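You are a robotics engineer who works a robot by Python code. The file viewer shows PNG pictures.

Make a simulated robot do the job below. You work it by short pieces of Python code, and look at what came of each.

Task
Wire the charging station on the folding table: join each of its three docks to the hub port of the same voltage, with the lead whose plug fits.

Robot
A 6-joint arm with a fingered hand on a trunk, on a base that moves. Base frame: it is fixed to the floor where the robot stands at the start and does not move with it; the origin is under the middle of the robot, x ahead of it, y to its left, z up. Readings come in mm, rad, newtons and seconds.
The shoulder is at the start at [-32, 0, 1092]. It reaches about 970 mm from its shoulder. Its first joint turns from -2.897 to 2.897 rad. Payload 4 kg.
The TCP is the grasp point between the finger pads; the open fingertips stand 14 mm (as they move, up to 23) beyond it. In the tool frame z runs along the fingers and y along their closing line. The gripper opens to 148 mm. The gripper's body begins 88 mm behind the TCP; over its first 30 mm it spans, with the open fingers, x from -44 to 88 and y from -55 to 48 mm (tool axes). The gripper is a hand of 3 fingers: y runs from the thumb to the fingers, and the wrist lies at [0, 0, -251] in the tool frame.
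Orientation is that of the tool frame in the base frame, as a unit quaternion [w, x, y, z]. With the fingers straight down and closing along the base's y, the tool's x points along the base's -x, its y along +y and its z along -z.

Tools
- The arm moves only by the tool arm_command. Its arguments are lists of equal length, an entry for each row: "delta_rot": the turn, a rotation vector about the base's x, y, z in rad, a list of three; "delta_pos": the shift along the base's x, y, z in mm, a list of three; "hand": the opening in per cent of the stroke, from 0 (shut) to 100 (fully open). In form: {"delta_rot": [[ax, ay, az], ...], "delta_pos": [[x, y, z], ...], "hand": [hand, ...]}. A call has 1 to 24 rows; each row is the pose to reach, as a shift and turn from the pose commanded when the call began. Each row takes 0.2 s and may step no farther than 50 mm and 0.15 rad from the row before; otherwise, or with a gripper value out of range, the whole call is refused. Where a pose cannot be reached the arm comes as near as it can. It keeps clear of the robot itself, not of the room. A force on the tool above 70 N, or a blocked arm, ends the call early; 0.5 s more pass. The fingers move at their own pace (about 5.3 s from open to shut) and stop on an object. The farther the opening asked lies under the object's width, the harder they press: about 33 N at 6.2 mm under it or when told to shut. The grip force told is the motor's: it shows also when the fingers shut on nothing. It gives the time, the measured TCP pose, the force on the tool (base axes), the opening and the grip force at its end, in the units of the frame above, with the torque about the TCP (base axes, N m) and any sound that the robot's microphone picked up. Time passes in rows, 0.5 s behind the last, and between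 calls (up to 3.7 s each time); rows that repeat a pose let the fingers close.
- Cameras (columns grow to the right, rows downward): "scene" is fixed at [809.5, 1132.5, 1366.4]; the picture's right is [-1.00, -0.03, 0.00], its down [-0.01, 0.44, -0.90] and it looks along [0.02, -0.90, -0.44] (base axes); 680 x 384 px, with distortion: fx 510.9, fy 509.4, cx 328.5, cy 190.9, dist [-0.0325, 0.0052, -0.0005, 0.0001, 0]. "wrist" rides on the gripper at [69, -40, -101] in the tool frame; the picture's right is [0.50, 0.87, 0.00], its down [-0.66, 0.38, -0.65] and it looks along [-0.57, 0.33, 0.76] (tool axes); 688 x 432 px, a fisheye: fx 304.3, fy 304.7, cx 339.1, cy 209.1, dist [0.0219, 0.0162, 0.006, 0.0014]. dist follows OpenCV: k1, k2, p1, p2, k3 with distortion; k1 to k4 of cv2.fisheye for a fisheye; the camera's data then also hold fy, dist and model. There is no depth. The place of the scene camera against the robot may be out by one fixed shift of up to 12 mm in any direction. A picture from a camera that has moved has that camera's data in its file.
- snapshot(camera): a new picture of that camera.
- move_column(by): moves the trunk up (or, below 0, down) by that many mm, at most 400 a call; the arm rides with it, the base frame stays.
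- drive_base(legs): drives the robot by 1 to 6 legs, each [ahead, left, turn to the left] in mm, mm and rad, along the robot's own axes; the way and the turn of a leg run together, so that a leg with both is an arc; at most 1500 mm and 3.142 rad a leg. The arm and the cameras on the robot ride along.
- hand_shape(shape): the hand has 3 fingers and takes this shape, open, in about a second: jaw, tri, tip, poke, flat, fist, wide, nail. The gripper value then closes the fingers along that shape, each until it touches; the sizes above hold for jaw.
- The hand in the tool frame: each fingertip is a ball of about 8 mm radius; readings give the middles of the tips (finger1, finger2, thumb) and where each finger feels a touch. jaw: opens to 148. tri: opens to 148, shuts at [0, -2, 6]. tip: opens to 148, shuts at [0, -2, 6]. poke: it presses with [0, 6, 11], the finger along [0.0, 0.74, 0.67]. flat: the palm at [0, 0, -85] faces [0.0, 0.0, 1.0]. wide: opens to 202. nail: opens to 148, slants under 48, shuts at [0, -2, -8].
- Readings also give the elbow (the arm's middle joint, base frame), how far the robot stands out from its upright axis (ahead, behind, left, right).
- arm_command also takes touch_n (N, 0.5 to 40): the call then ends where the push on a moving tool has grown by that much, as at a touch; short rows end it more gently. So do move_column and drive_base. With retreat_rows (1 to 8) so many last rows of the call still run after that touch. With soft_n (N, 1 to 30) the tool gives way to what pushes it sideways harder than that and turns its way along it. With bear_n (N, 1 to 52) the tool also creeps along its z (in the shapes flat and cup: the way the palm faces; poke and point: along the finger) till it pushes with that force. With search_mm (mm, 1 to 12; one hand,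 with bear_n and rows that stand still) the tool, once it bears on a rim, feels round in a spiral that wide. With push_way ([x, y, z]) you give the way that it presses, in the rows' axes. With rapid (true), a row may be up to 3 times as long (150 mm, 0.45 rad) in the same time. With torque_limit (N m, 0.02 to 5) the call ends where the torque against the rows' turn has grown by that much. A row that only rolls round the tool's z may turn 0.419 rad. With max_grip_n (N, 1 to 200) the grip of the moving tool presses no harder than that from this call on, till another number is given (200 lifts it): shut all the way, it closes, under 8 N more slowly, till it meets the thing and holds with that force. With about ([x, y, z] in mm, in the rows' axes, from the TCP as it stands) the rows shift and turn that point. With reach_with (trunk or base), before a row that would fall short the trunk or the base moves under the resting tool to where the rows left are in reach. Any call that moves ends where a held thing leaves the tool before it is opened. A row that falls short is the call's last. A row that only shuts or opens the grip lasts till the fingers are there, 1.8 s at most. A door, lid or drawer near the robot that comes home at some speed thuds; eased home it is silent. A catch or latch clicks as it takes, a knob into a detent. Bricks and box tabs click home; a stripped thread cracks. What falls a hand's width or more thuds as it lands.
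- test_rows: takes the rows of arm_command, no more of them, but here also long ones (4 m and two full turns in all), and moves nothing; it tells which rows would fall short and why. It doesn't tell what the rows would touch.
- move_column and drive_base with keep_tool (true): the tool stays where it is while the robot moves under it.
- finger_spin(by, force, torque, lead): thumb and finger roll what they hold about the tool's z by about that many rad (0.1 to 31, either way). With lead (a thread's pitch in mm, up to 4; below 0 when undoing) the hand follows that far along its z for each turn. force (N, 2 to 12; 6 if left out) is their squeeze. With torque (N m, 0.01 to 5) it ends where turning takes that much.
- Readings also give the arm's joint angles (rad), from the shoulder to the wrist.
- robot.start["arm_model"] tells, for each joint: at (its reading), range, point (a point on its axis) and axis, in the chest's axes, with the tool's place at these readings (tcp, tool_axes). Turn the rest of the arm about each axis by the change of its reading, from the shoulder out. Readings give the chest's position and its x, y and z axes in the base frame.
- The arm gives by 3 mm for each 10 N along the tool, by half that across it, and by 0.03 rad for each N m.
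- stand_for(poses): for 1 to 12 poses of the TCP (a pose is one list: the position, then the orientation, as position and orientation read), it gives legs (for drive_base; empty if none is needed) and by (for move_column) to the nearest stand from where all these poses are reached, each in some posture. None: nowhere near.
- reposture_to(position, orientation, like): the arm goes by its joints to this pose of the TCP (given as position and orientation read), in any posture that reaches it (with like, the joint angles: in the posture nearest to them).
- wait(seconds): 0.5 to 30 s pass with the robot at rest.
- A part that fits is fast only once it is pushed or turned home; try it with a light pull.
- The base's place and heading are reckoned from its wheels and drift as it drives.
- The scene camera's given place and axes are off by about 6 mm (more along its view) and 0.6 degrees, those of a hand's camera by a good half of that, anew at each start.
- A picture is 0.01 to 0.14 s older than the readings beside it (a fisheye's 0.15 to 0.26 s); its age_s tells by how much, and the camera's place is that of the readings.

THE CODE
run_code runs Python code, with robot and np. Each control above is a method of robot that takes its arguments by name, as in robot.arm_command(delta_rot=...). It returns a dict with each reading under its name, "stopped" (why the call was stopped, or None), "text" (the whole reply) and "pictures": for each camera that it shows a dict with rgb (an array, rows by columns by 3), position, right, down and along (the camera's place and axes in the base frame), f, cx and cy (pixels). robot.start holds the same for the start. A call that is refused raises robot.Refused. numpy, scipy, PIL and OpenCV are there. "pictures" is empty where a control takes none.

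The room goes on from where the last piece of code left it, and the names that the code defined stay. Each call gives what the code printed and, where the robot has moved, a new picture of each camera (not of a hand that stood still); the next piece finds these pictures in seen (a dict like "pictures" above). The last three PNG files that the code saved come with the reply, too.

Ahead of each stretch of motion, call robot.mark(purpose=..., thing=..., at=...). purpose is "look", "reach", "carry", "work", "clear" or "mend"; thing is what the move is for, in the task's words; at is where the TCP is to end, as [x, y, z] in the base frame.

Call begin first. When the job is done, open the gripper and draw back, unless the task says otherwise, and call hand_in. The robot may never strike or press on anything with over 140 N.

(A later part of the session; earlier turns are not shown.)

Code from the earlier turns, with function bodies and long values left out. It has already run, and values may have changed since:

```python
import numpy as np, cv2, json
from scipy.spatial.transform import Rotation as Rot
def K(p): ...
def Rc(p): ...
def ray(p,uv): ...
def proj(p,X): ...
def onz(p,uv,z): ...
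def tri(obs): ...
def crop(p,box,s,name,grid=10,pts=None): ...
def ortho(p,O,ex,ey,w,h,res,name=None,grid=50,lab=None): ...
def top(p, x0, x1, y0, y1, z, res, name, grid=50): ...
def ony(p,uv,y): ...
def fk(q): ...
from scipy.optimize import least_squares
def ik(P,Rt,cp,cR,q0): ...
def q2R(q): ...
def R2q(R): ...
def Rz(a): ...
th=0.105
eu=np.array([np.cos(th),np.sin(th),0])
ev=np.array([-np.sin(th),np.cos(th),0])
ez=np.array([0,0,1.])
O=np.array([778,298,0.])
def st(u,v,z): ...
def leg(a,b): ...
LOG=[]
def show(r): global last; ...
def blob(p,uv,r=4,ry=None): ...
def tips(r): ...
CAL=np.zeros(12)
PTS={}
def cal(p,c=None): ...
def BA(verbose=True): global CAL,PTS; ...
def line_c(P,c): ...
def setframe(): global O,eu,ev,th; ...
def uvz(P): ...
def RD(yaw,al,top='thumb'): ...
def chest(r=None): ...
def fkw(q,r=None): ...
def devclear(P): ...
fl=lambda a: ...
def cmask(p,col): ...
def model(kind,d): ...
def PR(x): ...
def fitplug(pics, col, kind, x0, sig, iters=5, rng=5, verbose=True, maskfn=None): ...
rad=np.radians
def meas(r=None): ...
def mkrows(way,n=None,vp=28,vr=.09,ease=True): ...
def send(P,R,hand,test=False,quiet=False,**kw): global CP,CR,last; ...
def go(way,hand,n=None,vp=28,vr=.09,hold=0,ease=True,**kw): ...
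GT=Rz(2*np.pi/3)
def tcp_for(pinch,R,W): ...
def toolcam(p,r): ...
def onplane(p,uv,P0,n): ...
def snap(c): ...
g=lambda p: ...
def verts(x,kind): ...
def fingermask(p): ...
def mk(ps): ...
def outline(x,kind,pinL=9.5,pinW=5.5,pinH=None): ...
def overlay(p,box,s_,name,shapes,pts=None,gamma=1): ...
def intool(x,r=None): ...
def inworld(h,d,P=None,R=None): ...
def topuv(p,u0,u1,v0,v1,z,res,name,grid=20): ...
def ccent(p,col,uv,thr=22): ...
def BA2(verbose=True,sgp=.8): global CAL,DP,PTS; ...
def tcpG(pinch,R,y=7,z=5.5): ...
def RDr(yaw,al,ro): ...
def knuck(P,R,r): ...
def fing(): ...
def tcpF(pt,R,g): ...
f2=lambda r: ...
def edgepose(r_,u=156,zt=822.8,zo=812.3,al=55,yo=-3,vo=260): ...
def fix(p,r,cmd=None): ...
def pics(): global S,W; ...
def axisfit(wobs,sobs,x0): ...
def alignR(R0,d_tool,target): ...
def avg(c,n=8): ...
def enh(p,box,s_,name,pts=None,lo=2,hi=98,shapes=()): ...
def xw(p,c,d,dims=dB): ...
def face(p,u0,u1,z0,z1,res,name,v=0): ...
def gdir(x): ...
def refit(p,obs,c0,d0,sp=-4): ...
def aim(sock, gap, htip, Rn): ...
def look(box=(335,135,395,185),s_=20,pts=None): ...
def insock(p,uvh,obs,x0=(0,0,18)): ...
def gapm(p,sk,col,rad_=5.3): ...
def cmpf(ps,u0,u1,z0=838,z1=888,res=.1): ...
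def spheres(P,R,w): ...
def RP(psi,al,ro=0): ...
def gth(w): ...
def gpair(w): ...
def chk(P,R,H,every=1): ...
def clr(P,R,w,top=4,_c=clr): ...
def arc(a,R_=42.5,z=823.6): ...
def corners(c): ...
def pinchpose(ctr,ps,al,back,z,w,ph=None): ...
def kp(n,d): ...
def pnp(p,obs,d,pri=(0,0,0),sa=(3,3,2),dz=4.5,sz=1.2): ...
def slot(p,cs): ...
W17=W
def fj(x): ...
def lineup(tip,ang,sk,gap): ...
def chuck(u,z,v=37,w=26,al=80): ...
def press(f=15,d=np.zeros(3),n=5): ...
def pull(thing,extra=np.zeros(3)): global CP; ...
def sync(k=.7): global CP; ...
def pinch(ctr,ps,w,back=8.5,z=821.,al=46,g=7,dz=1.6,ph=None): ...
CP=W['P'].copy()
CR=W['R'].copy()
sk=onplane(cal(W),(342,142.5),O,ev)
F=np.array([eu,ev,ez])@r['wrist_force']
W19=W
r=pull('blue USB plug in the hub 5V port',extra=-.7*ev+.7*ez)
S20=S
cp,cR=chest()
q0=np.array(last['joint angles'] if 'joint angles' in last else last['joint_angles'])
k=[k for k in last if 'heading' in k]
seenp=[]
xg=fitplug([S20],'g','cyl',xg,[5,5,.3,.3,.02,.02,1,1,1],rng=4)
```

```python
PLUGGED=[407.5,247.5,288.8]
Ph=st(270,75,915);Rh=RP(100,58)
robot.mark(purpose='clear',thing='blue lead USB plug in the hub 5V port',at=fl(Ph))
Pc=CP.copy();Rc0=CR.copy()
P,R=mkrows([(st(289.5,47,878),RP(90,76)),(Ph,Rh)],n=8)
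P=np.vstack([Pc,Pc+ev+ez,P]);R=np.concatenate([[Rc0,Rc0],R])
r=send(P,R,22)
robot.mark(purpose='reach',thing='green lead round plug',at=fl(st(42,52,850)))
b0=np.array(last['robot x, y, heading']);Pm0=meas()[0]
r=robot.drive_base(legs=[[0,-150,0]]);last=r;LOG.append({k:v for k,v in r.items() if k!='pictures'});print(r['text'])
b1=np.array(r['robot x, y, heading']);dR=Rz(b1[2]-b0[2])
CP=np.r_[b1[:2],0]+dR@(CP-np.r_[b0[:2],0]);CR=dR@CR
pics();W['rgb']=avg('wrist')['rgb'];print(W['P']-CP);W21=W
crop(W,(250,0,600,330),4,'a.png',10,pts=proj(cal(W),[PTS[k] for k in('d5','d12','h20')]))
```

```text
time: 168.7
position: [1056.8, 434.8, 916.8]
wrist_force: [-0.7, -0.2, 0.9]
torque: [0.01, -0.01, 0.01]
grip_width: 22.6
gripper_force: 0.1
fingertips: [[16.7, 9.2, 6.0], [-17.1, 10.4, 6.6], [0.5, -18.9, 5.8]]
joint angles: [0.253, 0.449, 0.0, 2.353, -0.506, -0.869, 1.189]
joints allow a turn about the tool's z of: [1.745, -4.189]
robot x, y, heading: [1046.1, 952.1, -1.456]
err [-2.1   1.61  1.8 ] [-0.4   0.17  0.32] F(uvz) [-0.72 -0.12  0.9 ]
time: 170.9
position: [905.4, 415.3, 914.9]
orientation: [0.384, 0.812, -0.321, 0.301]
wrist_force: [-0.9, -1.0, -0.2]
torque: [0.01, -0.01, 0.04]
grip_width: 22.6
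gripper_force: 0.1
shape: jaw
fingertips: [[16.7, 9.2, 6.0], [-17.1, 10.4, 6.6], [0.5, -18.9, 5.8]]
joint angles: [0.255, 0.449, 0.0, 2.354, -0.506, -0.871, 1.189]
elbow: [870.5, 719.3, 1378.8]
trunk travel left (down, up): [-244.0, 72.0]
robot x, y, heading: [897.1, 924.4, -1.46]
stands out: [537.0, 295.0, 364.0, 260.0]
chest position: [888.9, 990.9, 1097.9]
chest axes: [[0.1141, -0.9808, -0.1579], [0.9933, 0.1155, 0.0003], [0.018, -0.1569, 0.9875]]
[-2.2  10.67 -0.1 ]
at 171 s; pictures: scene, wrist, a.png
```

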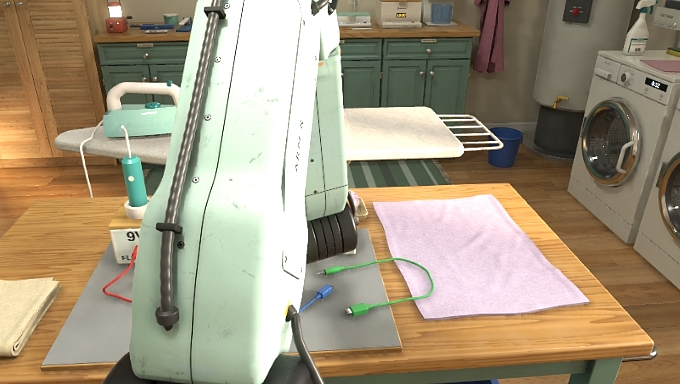

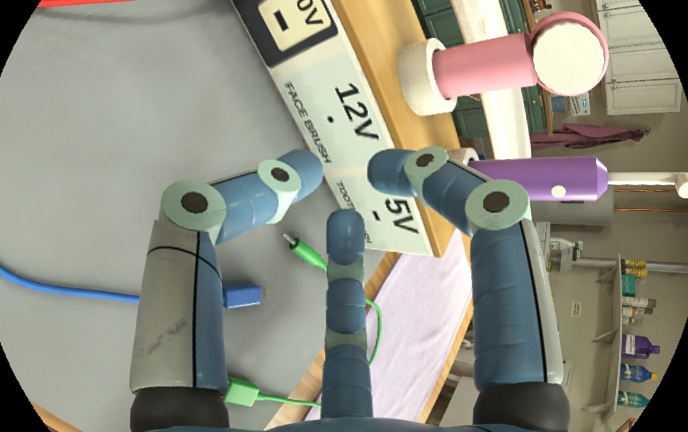

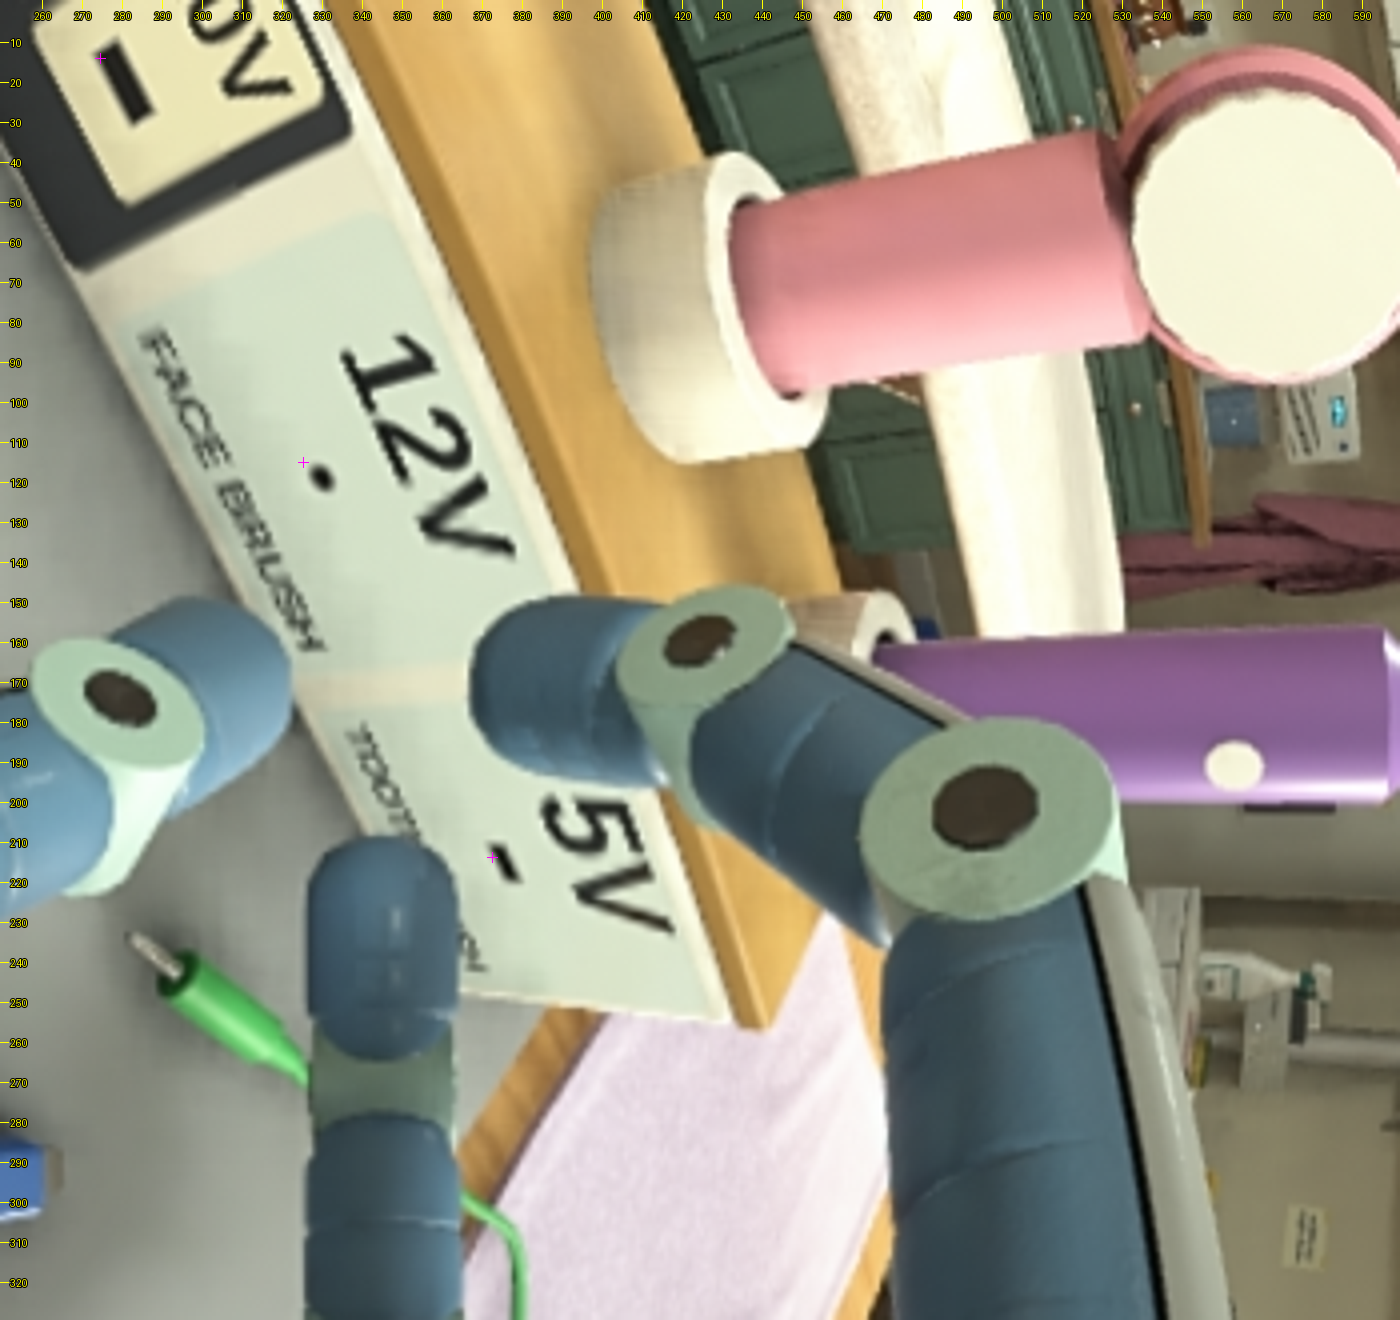

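```python
CP=W['P'].copy();CR=Rz(-.001)@Rh;print(np.degrees(Rot.from_matrix(W['R']@CR.T).as_rotvec()))
ob={'h20':(281,20.5),'d12':(329.7,118.8),'d5':(375.5,215.2)};c0_=PTS['d12'].copy()
Tf=lambda x,p:c0_+Rz(x[3])@(p-c0_)+x[:3]
r=least_squares(lambda x:np.concatenate([(proj(cal(W),Tf(x,PTS[k]))[0]-uv)/.7 for k,uv in ob.items()]+[[x[2]/.7,x[3]/.006]]),np.zeros(4));x=r.x;print(x,r.fun.round(1))
xs=x.copy();xs[2]=0
for k in PTS: PTS[k]=Tf(xs,PTS[k])
pc=cal(S)['position'];CAL[:3]+=Tf(xs,pc)-pc;CAL[3:6]=Rot.from_matrix(Rz(xs[3])@Rot.from_rotvec(CAL[3:6]).as_matrix()).as_rotvec()
setframe();RS=np.array([-ev,eu,ez]).T;print(O,th)
S['rgb']=avg('scene')['rgb']
xg=fitplug([S,W],'g','cyl',[*st(49,52,818),th+np.pi+rad(196),0,0,26,10,10],[5,5,2,.3,.02,.02,1,1,1],rng=4,maskfn=mk([S,W]));print(uvz(xg[:3]),np.degrees(xg[3]-th-np.pi))
overlay(W,(270,220,340,285),14,'a.png',outline(xg,'cyl',11,3.5));overlay(S,(305,255,355,290),16,'b.png',outline(xg,'cyl',11,3.5))
```

```text
[-0.48  0.2   0.25]
[-4.28 -3.94 -0.84  0.  ] [-0.5 -0.9  0.8  0.4  0.4  0.5 -1.2  0. ]
[794.85 324.13   0.  ] 0.11359600081927756
g cyl [838.3  383.54 819.46] ypr [383.05  -0.12   0.  ] dims [25.79 10.69 10.  ] n [17, 34] rms 0.28 sd [1.19 0.57 0.42] [0.66 1.09 1.14]
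[ 49.91  54.1  819.46] 196.54540809070167
at 171 s; pictures: a.png, b.png
```

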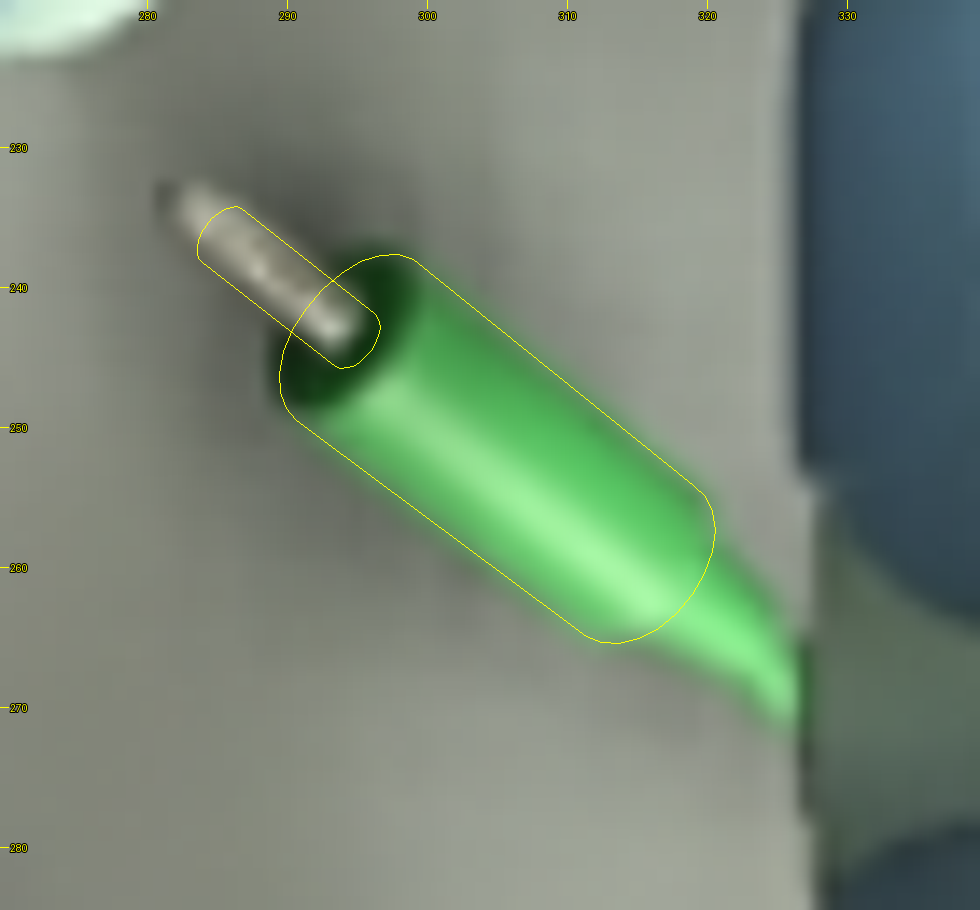

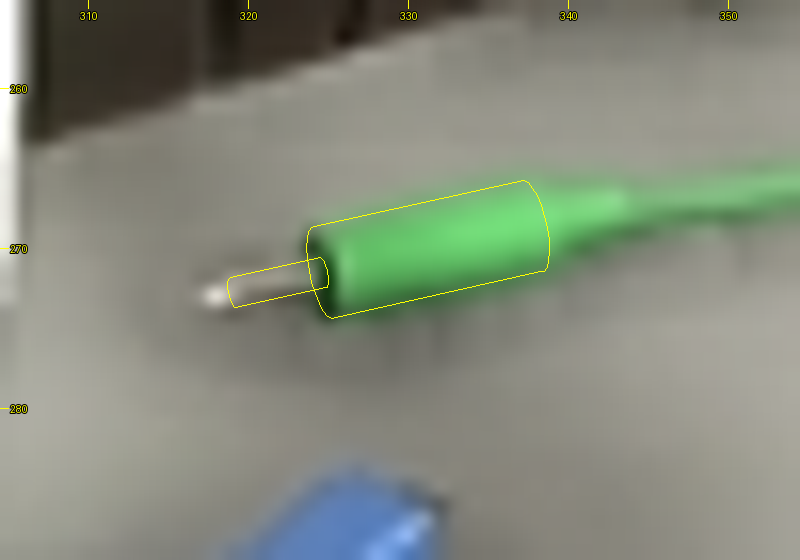

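```python
Rp=RP(172,54);Pp=tcpF(st(42.5,53,834),Rp,gpair(22))
robot.mark(purpose='reach',thing='green lead round plug',at=fl(Pp))
P,R=mkrows([(st(55,66,885),RP(158,55)),(Pp,Rp)],n=15);chk(P,R,22,2);print(clr(Pp,Rp,22,6))
send(P,R,22,test=True)
```

```text
0 [117.  78. 913.] [ 0.29  0.46  0.    2.33 -0.6  -0.86  1.22] 0.0 [(60.2, 'f1_0', 'station'), (66.5, 'f2_0', 'station')]
2 [108.  76. 909.] [ 0.37  0.49  0.    2.26 -0.88 -0.88  1.31] 0.0 [(57.6, 'f1_0', 'station'), (62.5, 'f2_0', 'station')]
4 [ 96.  74. 904.] [ 0.46  0.55 -0.    2.14 -1.2  -0.91  1.42] 0.0 [(54.9, 'f1_0', 'station'), (57.6, 'f2_0', 'station')]
6 [ 83.  72. 898.] [ 0.52  0.62 -0.    1.97 -1.52 -0.98  1.54] 0.0 [(52.5, 'f2_0', 'station'), (52.9, 'f1_0', 'station')]
8 [ 70.  69. 892.] [ 0.55  0.71  0.    1.78 -1.79 -1.1   1.64] 0.0 [(47.6, 'f2_0', 'station'), (50.3, 'f2_2', 'station')]
10 [ 57.  66. 884.] [ 0.56  0.8  -0.    1.57 -1.99 -1.23  1.71] 0.0 [(35.1, 'f2_2', 'station'), (39.2, 'f2_m', 'station')]
12 [ 49.  59. 864.] [ 0.55  0.92 -0.    1.36 -2.13 -1.34  1.73] 0.0 [(19.1, 'f2_2', 'station'), (25.5, 'f2_m', 'station')]
14 [ 43.  53. 845.] [ 0.54  1.03 -0.    1.18 -2.21 -1.42  1.75] 0.0 [(7.6, 'f2_2', 'station'), (14.7, 'f2_m', 'station')]
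[(7.6, 'f2_2', 'station'), (14.7, 'f2_m', 'station'), (19.3, 'f2_1', 'mat'), (19.3, 'th_1', 'mat'), (21.7, 'f2_1', 'station'), (23.0, 'f2_m', 'mat')]
every row is in reach
fingertips at the last pose, as now bent (base frame): [[848.0, 381.0, 858.0], [830.0, 364.0, 835.0], [831.0, 398.0, 835.0]]
at 171 s; pictures: scene, wrist
```

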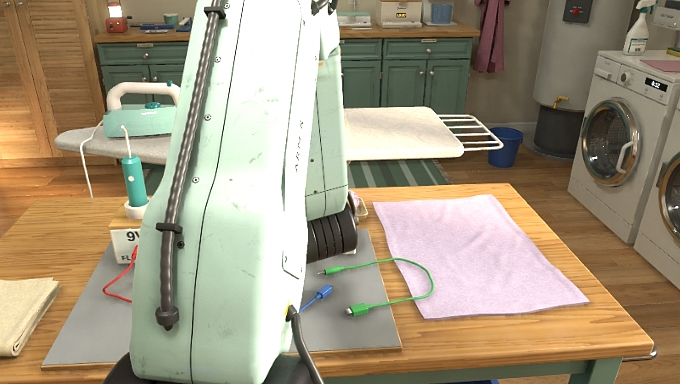

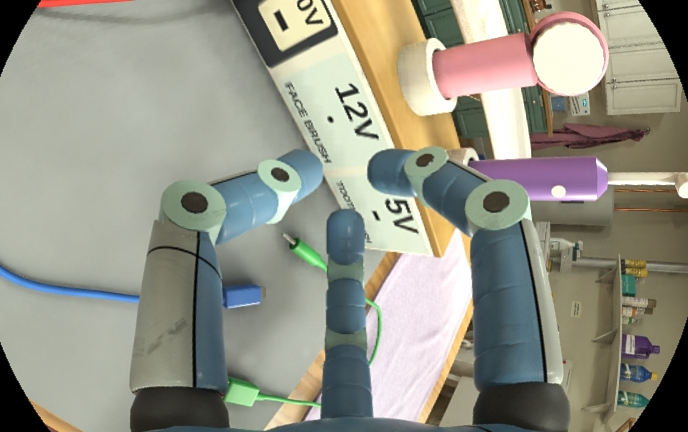

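```python
r=send(P,R,22);fing()
pics();W['rgb']=avg('wrist')['rgb'];print(W['P']-CP,np.degrees(Rot.from_matrix(W['R']@CR.T).as_rotvec()));topuv(W,-20,100,-10,90,818.3,.11,'a.png',10);S['rgb']=avg('scene')['rgb'];crop(S,(300,215,400,305),11,'b.png')
```

```text
time: 174.3
position: [829.4, 380.9, 845.2]
wrist_force: [0.7, -0.1, 0.6]
torque: [0.01, 0.05, -0.03]
grip_width: 22.6
gripper_force: 0.0
fingertips: [[16.7, 9.2, 6.0], [-17.1, 10.4, 6.6], [0.5, -18.9, 5.8]]
joint angles: [0.541, 1.03, 0.0, 1.175, -2.211, -1.433, 1.745]
joints allow a turn about the tool's z of: [1.222, -4.712]
robot x, y, heading: [896.8, 924.3, -1.46]
err [-2.15 -0.7  -0.19] [-0.26 -0.15  0.37] F(uvz) [ 0.68 -0.18  0.6 ]
tips uvz [[56.7, 50.8, 857.1], [38.2, 35.1, 833.6], [42.4, 69.0, 834.4]] pair 34.2 G [[-0.4, -19.1, 6.0], [17.6, 9.6, 6.6], [-16.6, 9.0, 5.8]]
[-1.19 -0.25 -0.33] [-0.28 -0.21  0.42]
at 174 s; pictures: scene, wrist, a.png, b.png
```

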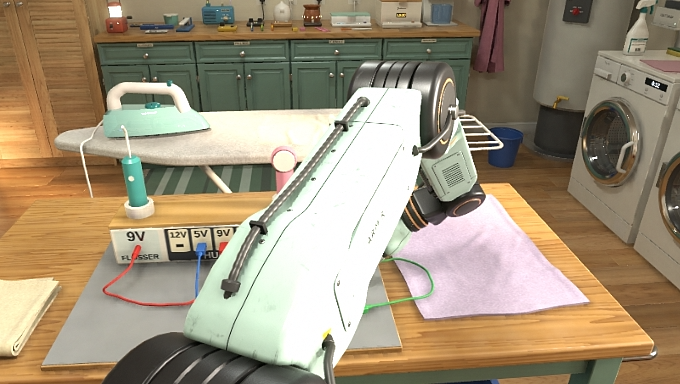

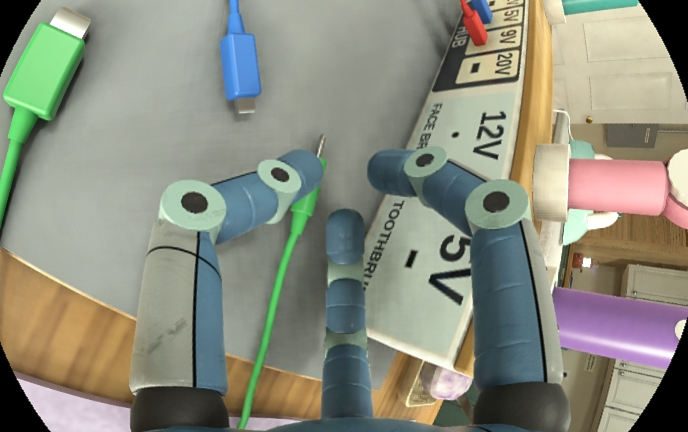

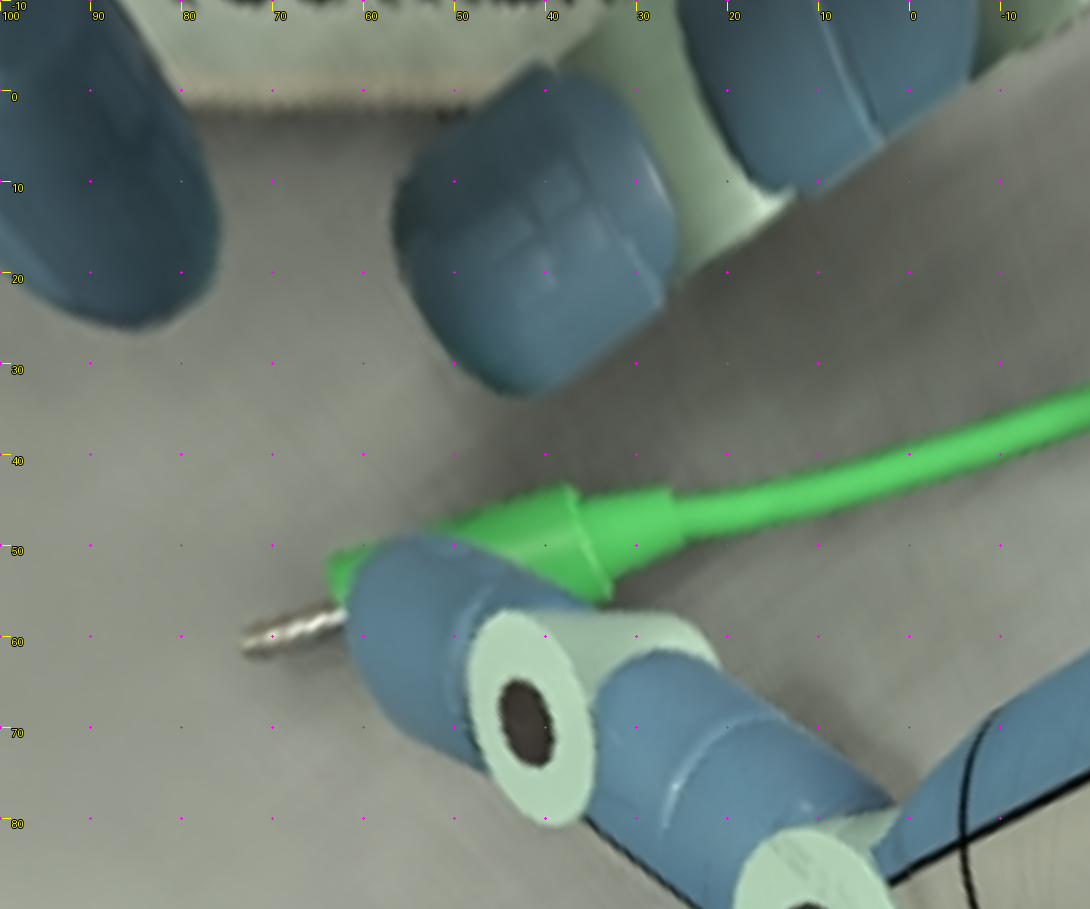

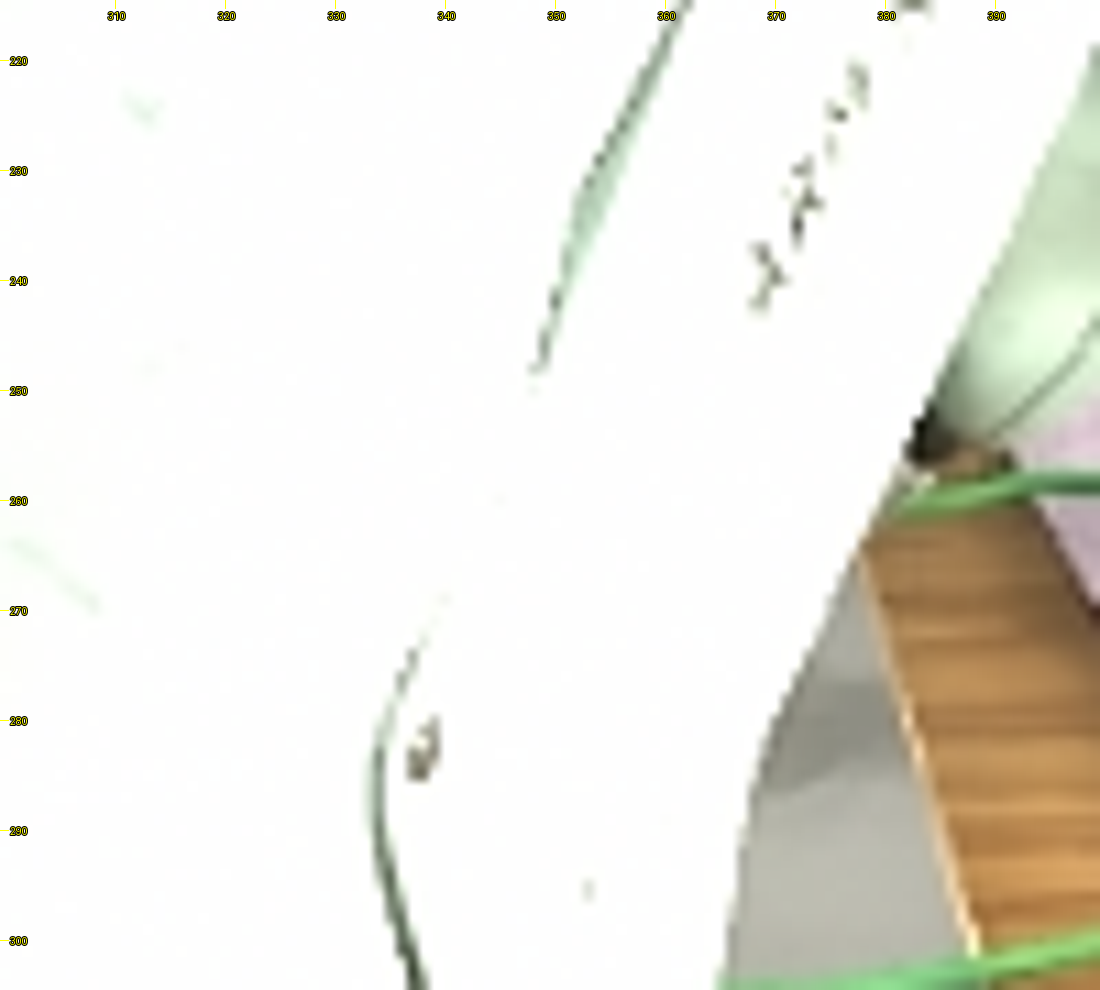

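```python
sync()
Ra=RP(173,54);Pa=tcpF(st(42.7,52,823.5),Ra,gpair(22))
Rb=RP(182,54);Pb=tcpF(st(42.7,60,822),Rb,gpair(18));print(clr(Pa,Ra,22),clr(Pb,Rb,18))
P,R=mkrows([(Pa,Ra)],n=3);c0=CP,CR;CP,CR=Pa,Ra;P2,R2=mkrows([(Pb,Rb)],n=4);CP,CR=c0
r=send(np.vstack([P,P2]),np.concatenate([R,R2]),[22]*3+[18]*4,touch_n=5);fing()
pics();W['rgb']=avg('wrist')['rgb'];print(W['P']-CP);topuv(W,-20,100,-10,90,818.3,.11,'a.png',10)
```

```text
[(5.5, 'f2_2', 'station'), (8.8, 'f2_1', 'mat'), (8.8, 'th_1', 'mat'), (12.5, 'f2_m', 'mat')] [(5.2, 'f2_2', 'station'), (7.3, 'f2_1', 'mat'), (7.3, 'th_1', 'mat'), (10.7, 'f2_m', 'mat')]
time: 176.2
position: [831.0, 388.7, 833.6]
wrist_force: [1.4, -0.2, 3.6]
torque: [-0.01, -0.01, 0.02]
grip_width: 17.2
gripper_force: 0.0
fingertips: [[14.7, 8.6, 6.6], [-14.7, 9.9, 6.0], [0.4, -17.1, 6.0]]
touch: [-, [-14.6, 5.2, 7.3], -]
joint angles: [0.52, 1.119, 0.0, 1.007, -2.311, -1.555, 1.723]
joints allow a turn about the tool's z of: [1.222, -4.712]
robot x, y, heading: [896.8, 924.3, -1.46]
err [0.63 0.13 1.02] [-0.36 -0.25 -0.01] F(uvz) [ 1.37 -0.36  3.6 ]
tips uvz [[58.5, 60.6, 843.6], [44.1, 44.1, 823.9], [42.8, 75.0, 823.3]] pair 30.9 G [[0.1, -17.0, 6.6], [15.9, 7.8, 6.0], [-15.0, 8.2, 6.0]]
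touch [None, [43.7, 48.2, 821.3], None]
[0.89 0.28 0.6 ]
at 176 s; pictures: scene, wrist, a.png
```

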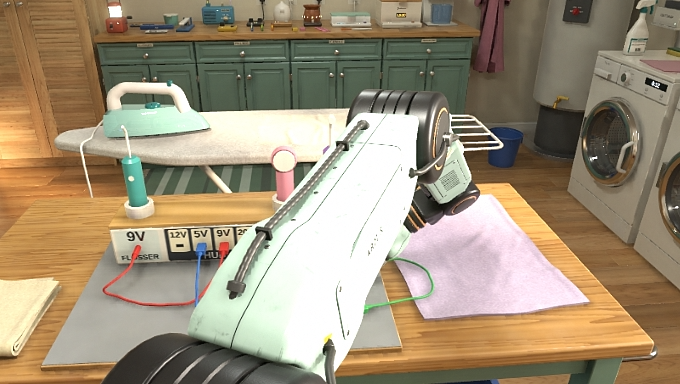

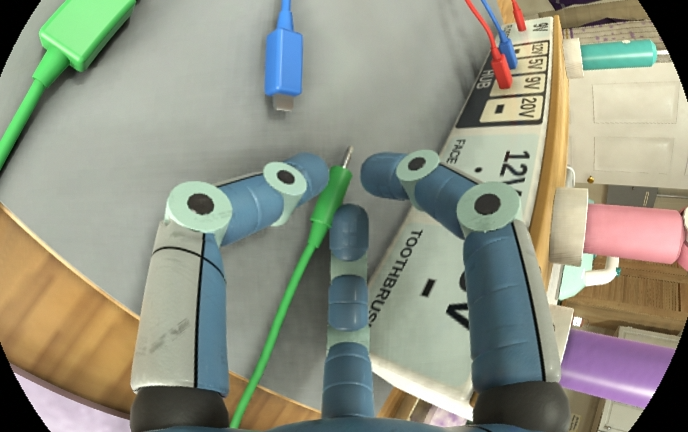

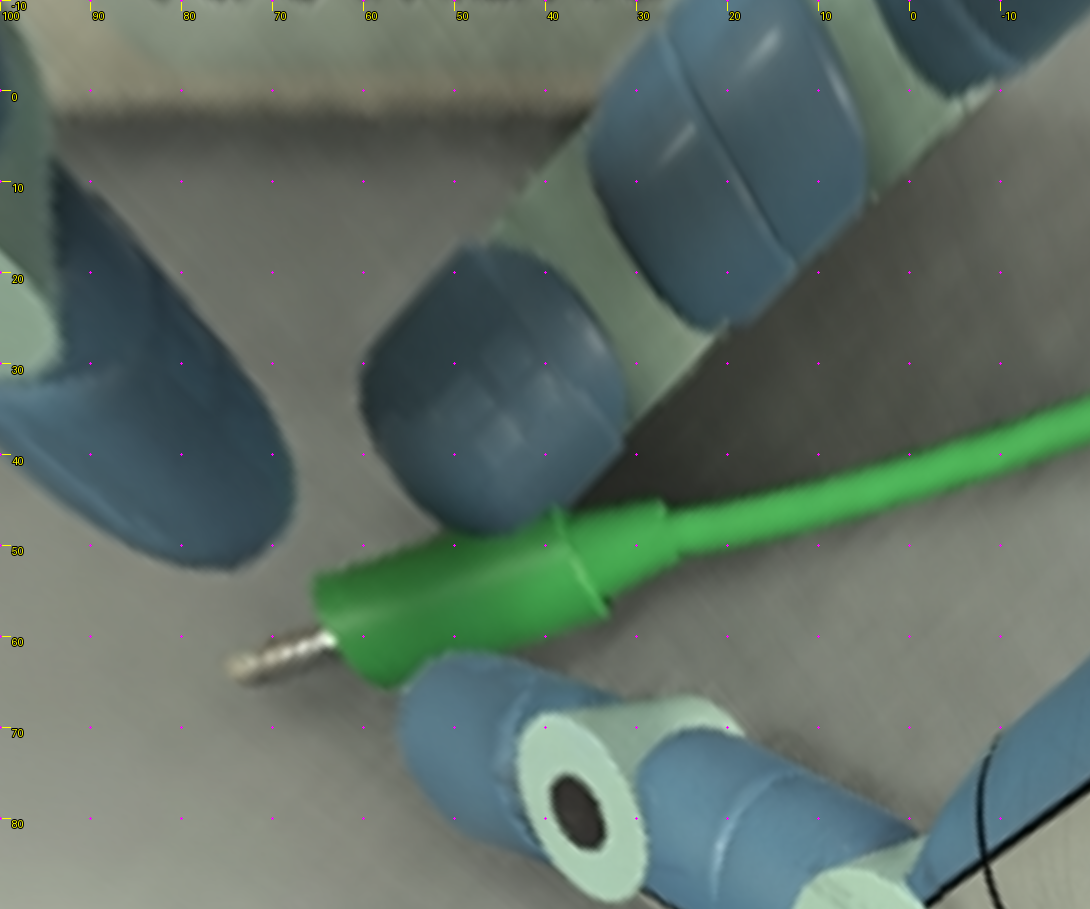

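```python
Ra=RP(178.5,54);Pa=tcpF(st(42.3,54,822.3),Ra,gpair(18));print(clr(Pa,Ra,18))
P=np.array([(CP+Pa)/2+.5*ez,Pa,Pa-1.5*ez,Pa-2.5*ez,Pa-3.3*ez,Pa-3.6*ez,Pa-3.6*ez,Pa-3.6*ez]);R=np.array([RP(180,54)]+[Ra]*7)
r=send(P,R,[18]*4+[0]*4,max_grip_n=4.5);fing()
pics();W['rgb']=avg('wrist')['rgb'];print(W['P']-CP);topuv(W,-20,100,-10,90,818.3,.11,'a.png',10)
```

```text
[(2.5, 'f2_2', 'station'), (7.6, 'f2_1', 'mat'), (7.6, 'th_1', 'mat'), (11.0, 'f2_m', 'mat')]
time: 178.8
position: [831.3, 383.6, 830.8]
wrist_force: [-0.6, 0.4, -0.8]
mean force: [0.03, 0.03, 0.25]
torque: [0.0, -0.02, 0.02]
grip_width: 6.1
gripper_force: 2.9
fingertips: [[4.2, 3.0, 4.6], [-10.2, 6.3, 5.0], [-0.1, -11.2, 5.7]]
touch: [-, [-8.9, 0.7, 5.9], [-1.9, -5.9, 7.2]]
joint angles: [0.524, 1.108, 0.0, 1.044, -2.276, -1.511, 1.733]
joints allow a turn about the tool's z of: [1.222, -4.712]
robot x, y, heading: [896.8, 924.3, -1.46]
err [0.65 1.03 1.52] [-0.42 -0.21  0.21] F(uvz) [-0.55  0.47 -0.8 ]
tips uvz [[49.7, 54.3, 832.3], [43.4, 44.3, 823.3], [44.5, 64.5, 822.8]] pair 20.2 G [[0.5, -5.1, 4.6], [10.6, 5.7, 5.0], [-9.6, 5.7, 5.7]]
touch [None, [43.3, 49.8, 821.4], [46.2, 59.0, 822.8]]
[1.2  0.55 1.09]
at 179 s; pictures: scene, wrist, a.png
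```

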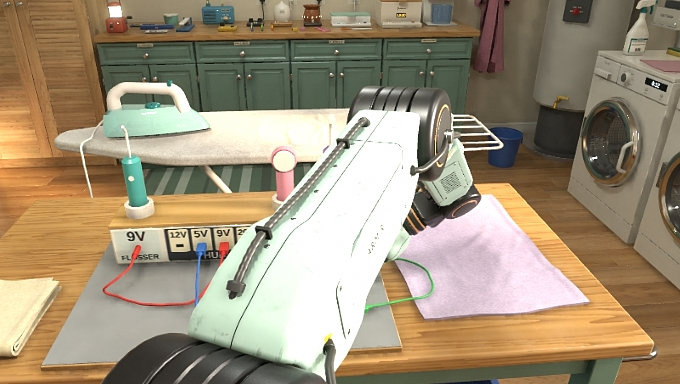

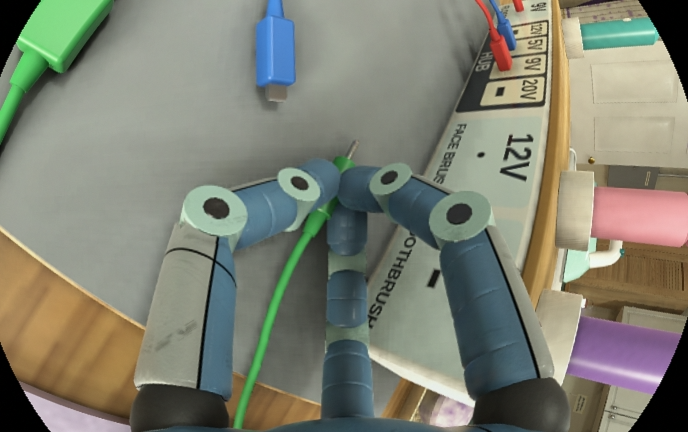

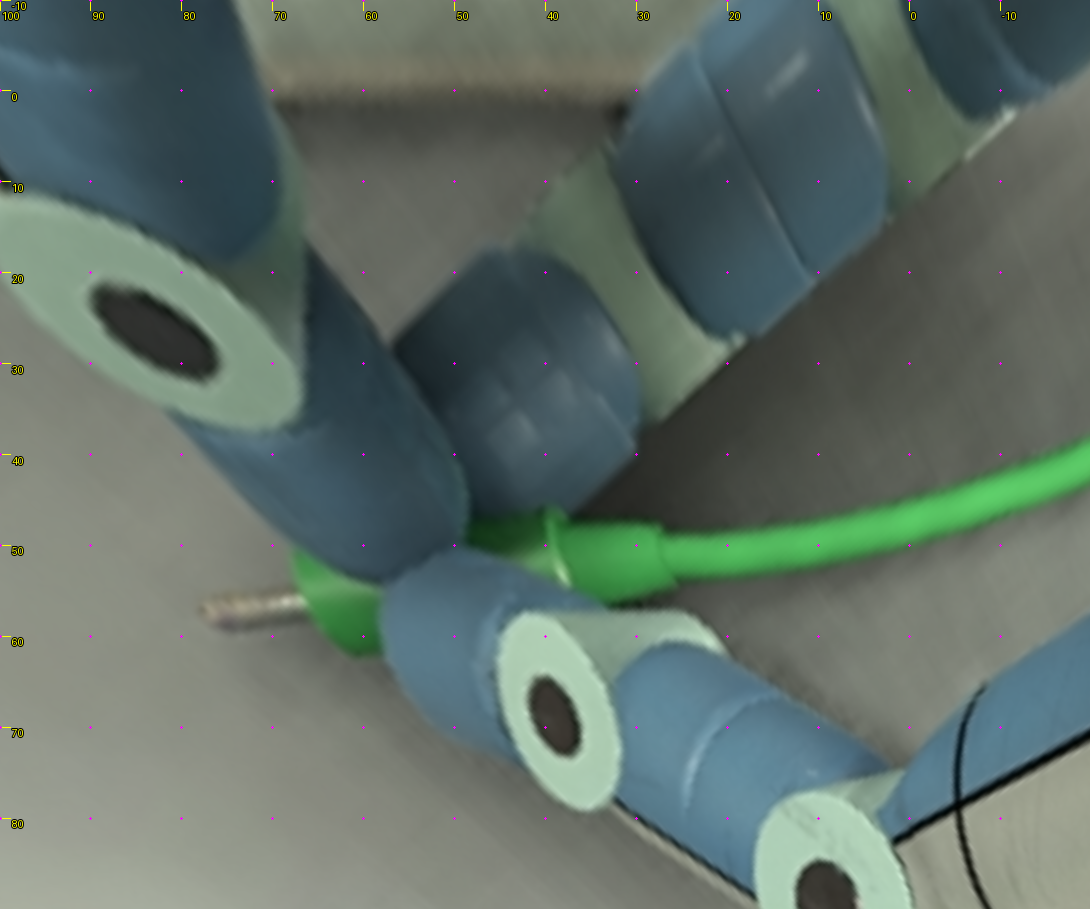

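```python
for l in LOG:
    if 'fingertips' in l and l['time']<97 and l['grip_width']<13:
        T=np.array(l['fingertips']);P_,R_=meas(l);Z=(P_+T@R_.T)[:,2]
        print(l['time'],'w',l['grip_width'],'F',l['gripper_force'],'pair',np.linalg.norm(T[1]-T[2]).round(1),'G',(T@GT).round(1).tolist(),'z',Z.round(1),'Fz',l['wrist_force'][2],[t is not None for t in l.get('touch') or []],(l['stopped'] or '')[:40])
crop(W,(295,125,395,240),10,'a.png')
```

```text
30.2 w 8.6 F 10.6 pair 12.7 G [[-3.5, -7.5, 3.7], [4.8, -0.3, 2.4], [-6.8, 4.8, 3.1]] z [834.5 829.6 825.1] Fz 4.5 [] 
36.6 w 12.3 F 1.9 pair 20.2 G [[-0.3, -8.0, 2.3], [10.0, 4.3, 4.1], [-10.0, 6.5, 5.5]] z [833.7 822.8 820.3] Fz 5.0 [False, True, True] 
38.5 w 12.4 F 3.1 pair 20.1 G [[-0.3, -8.0, 2.3], [8.7, 5.1, 3.6], [-11.2, 6.4, 5.8]] z [849.5 838.2 835.9] Fz -0.3 [False, True, True] 
39.5 w 11.3 F 5.8 pair 18.5 G [[0.2, -9.1, 4.0], [8.7, 5.1, 3.6], [-9.7, 6.4, 5.1]] z [867.  855.8 853.9] Fz 0.8 [] stopped in row 3: the held thing left th
44.2 w 11.6 F 7.1 pair 18.0 G [[-0.3, -4.1, 0.9], [9.8, 3.4, 3.7], [-8.1, 4.7, 3.9]] z [831.5 823.8 822.7] Fz 7.8 [True, True, True] 
46.1 w 11.5 F 0.1 pair 22.9 G [[-0.3, -12.1, 5.0], [10.7, 6.2, 4.9], [-12.1, 7.1, 6.3]] z [848.6 834.1 832.5] Fz 0.1 [] stopped in row 6: the held thing left th
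56.4 w 6.2 F 4.1 pair 15.4 G [[-0.4, -8.2, 4.2], [7.1, 3.9, 4.5], [-8.2, 5.1, 6.2]] z [838.7 829.  827. ] Fz 3.8 [False, False, True] 
63.4 w 10.2 F 3.3 pair 22.2 G [[-0.8, -0.8, 3.9], [9.3, 4.0, 3.2], [-12.6, 7.0, 5.4]] z [826.  818.9 822.9] Fz 1.5 [False, True, False] 
69.3 w 11.5 F 5.9 pair 19.7 G [[-0.6, -6.2, 2.5], [9.9, 3.9, 3.9], [-9.7, 5.6, 3.0]] z [831.1 818.5 828.1] Fz 11.1 [False, True, True] 
84.9 w 11.9 F 0.9 pair 23.9 G [[1.1, -10.8, 4.8], [12.1, 6.4, 4.5], [-11.7, 6.5, 6.4]] z [869.7 854.8 853.5] Fz 1.1 [False, True, True] 
86.6 w 8.3 F 4.7 pair 22.3 G [[-0.4, -5.5, 2.8], [12.0, 4.8, 4.7], [-10.2, 6.1, 5.2]] z [866.  855.9 854.1] Fz -0.2 [True, True, True] 
87.8 w 8.2 F 5.5 pair 21.5 G [[-0.9, -5.7, 2.5], [12.0, 4.8, 4.7], [-9.5, 4.8, 5.4]] z [865.5 855.  854.4] Fz 0.1 [True, True, True] 
89.7 w 6.9 F 9.4 pair 17.8 G [[-0.5, -2.1, 2.0], [9.7, 1.2, 4.7], [-7.8, 4.5, 5.1]] z [861.9 858.2 854.5] Fz 3.0 [] stopped in row 7: the force on the tool 
93.8 w 6.1 F 5.2 pair 21.2 G [[-0.2, -8.8, 5.0], [10.6, 5.8, 7.4], [-10.5, 6.4, 5.9]] z [860.6 845.9 845.6] Fz 0.5 [True, True, True] 
96.1 w 6.8 F 12.1 pair 20.4 G [[-1.0, -7.9, 4.8], [10.9, 4.8, 5.9], [-9.5, 5.2, 4.9]] z [860.2 847.6 847.4] Fz 1.8 [True, True, True] stopped in row 8: the force on the tool
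at 179 s; pictures: a.png
```

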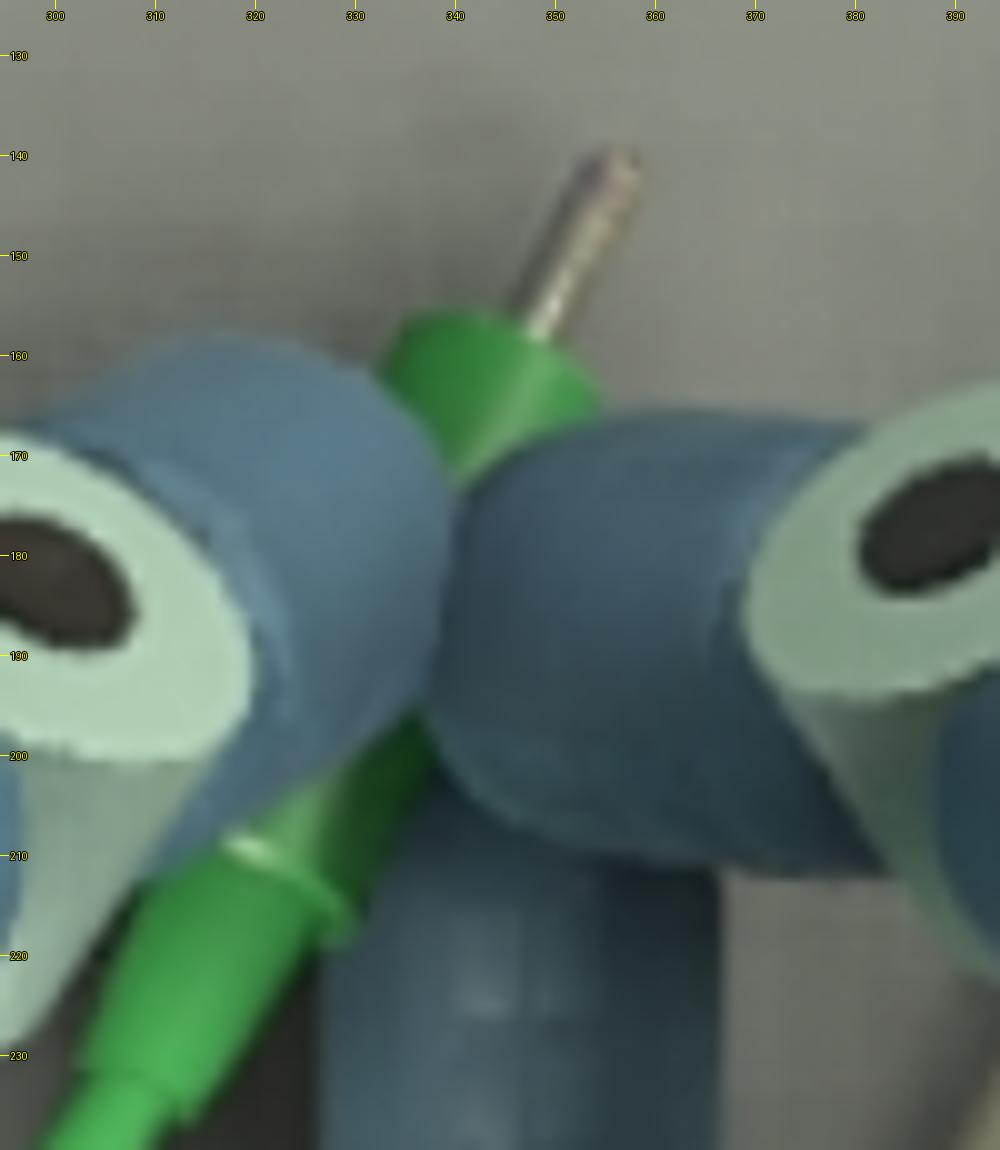

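```python
robot.mark(purpose='mend',thing='green lead round plug, lower pinch',at=fl(CP-3.5*ez))
Pq=CP+.7*eu
P=np.array([CP,Pq-.5*ez,Pq-1.3*ez,Pq-2*ez,Pq-3*ez,Pq-3.5*ez,Pq-3.5*ez,Pq-3.5*ez]);R=np.array([CR]*8)
r=send(P,R,[14]*4+[0]*4,max_grip_n=5);fing()
pics();W['rgb']=avg('wrist')['rgb'];print(W['P']-CP);crop(W,(295,125,395,240),10,'a.png')
```

```text
time: 181.2
position: [831.7, 383.2, 828.8]
wrist_force: [-2.2, 3.2, 6.7]
mean force: [-1.23, 2.51, 6.36]
torque: [0.09, 0.0, 0.03]
grip_width: 5.1
gripper_force: 4.8
fingertips: [[3.4, 2.8, 3.9], [-9.8, 7.6, 6.0], [-0.4, -10.5, 5.8]]
touch: [-, [-8.2, 2.9, 6.3], [-3.6, -8.0, 10.7]]
joint angles: [0.524, 1.115, 0.0, 1.037, -2.278, -1.513, 1.735]
joints allow a turn about the tool's z of: [1.222, -4.712]
robot x, y, heading: [896.8, 924.3, -1.46]
err [0.35 0.55 3.02] [-0.29 -0.28  0.28] F(uvz) [-1.82  3.43  6.7 ]
tips uvz [[49.0, 53.7, 830.1], [45.2, 42.9, 821.6], [44.9, 63.3, 820.8]] pair 20.4 G [[0.7, -4.3, 3.9], [11.5, 4.7, 6.0], [-8.9, 5.6, 5.8]]
touch [None, [45.0, 47.8, 820.6], [47.9, 59.5, 816.7]]
[-0.23  0.09  2.5 ]
at 181 s; pictures: scene, wrist, a.png
```

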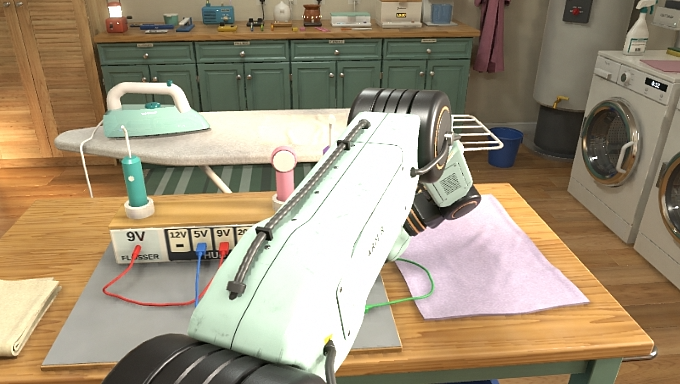

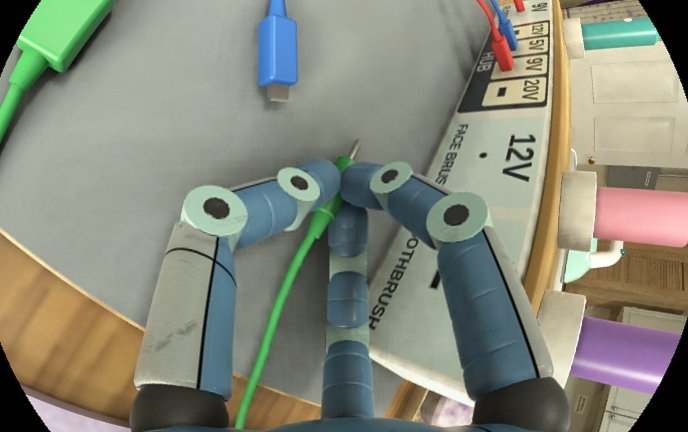

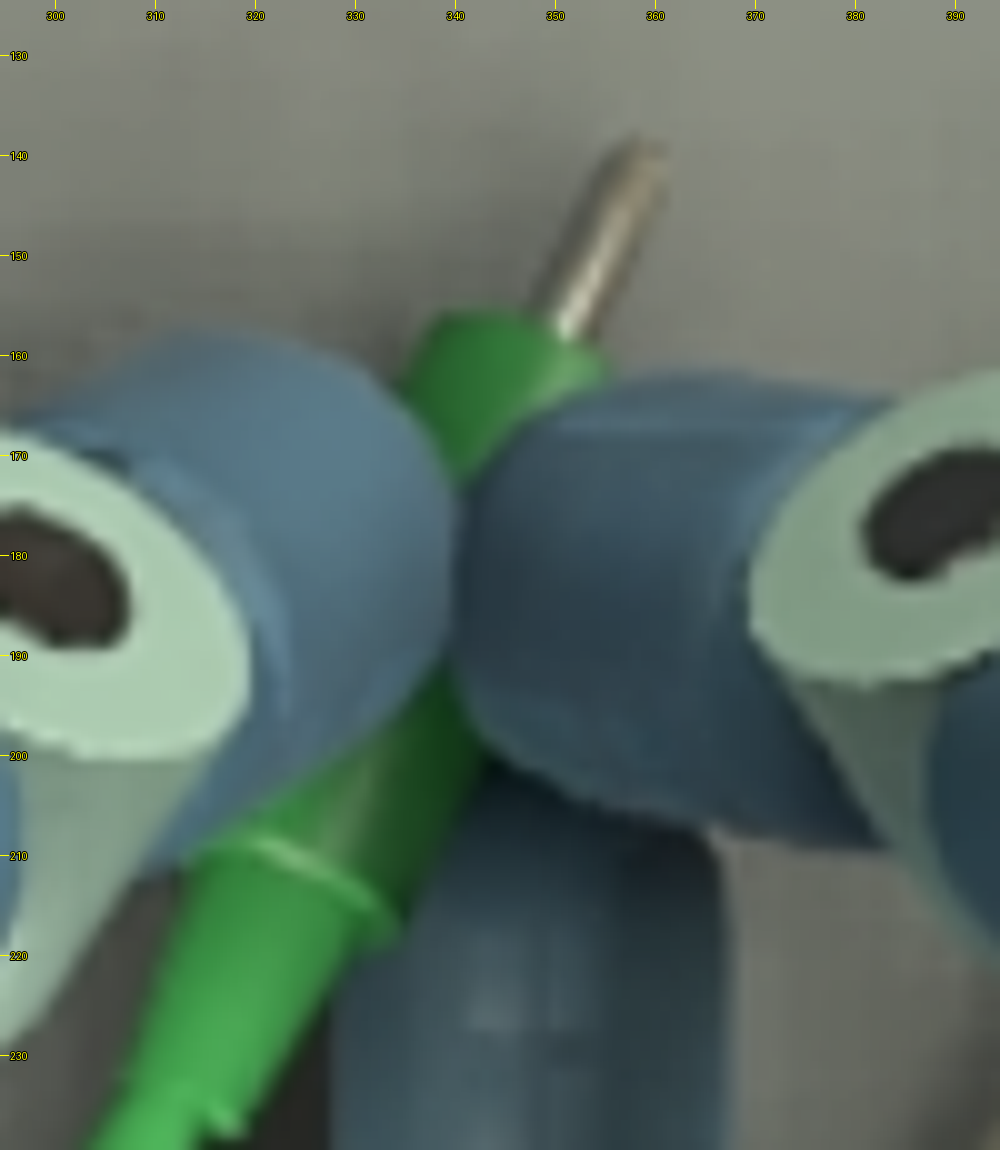

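```python
robot.mark(purpose='carry',thing='green lead round plug to the 12V face brush dock',at=fl(st(130,50,862)))
P=np.array([CP+z*ez+v*ev for z,v in((.7,.5),(1.5,1),(2.4,1.3),(3.6,1.5),(5.5,2.5),(8,4.5),(11,8))]);R=np.array([CR]*7)
r=send(P,R,0,max_grip_n=3);fing()
pics();W['rgb']=avg('wrist')['rgb'];print(W['P']-CP);crop(W,(295,125,395,240),10,'a.png')
```

```text
time: 183.1
position: [829.8, 390.3, 837.6]
wrist_force: [0.1, 0.8, -0.5]
torque: [0.02, -0.01, -0.03]
grip_width: 4.6
gripper_force: 3.0
fingertips: [[3.4, 2.8, 3.9], [-10.6, 7.3, 6.0], [-0.4, -10.5, 5.8]]
touch: [-, [-9.7, 1.8, 6.9], [-3.1, -5.0, 7.3]]
joint angles: [0.531, 1.077, 0.0, 1.094, -2.279, -1.503, 1.716]
joints allow a turn about the tool's z of: [1.222, -4.712]
robot x, y, heading: [896.8, 924.3, -1.46]
err [-0.64 -0.3   0.82] [-0.52 -0.25  0.16] F(uvz) [ 0.19  0.78 -0.5 ]
tips uvz [[47.9, 60.9, 838.8], [43.6, 50.0, 829.7], [43.9, 70.6, 829.6]] pair 20.5 G [[0.7, -4.3, 3.9], [11.6, 5.5, 6.0], [-8.9, 5.6, 5.8]]
touch [None, [43.3, 55.2, 827.5], [45.2, 64.4, 829.1]]
[-0.26 -0.69  0.32]
at 183 s; pictures: scene, wrist, a.png
```

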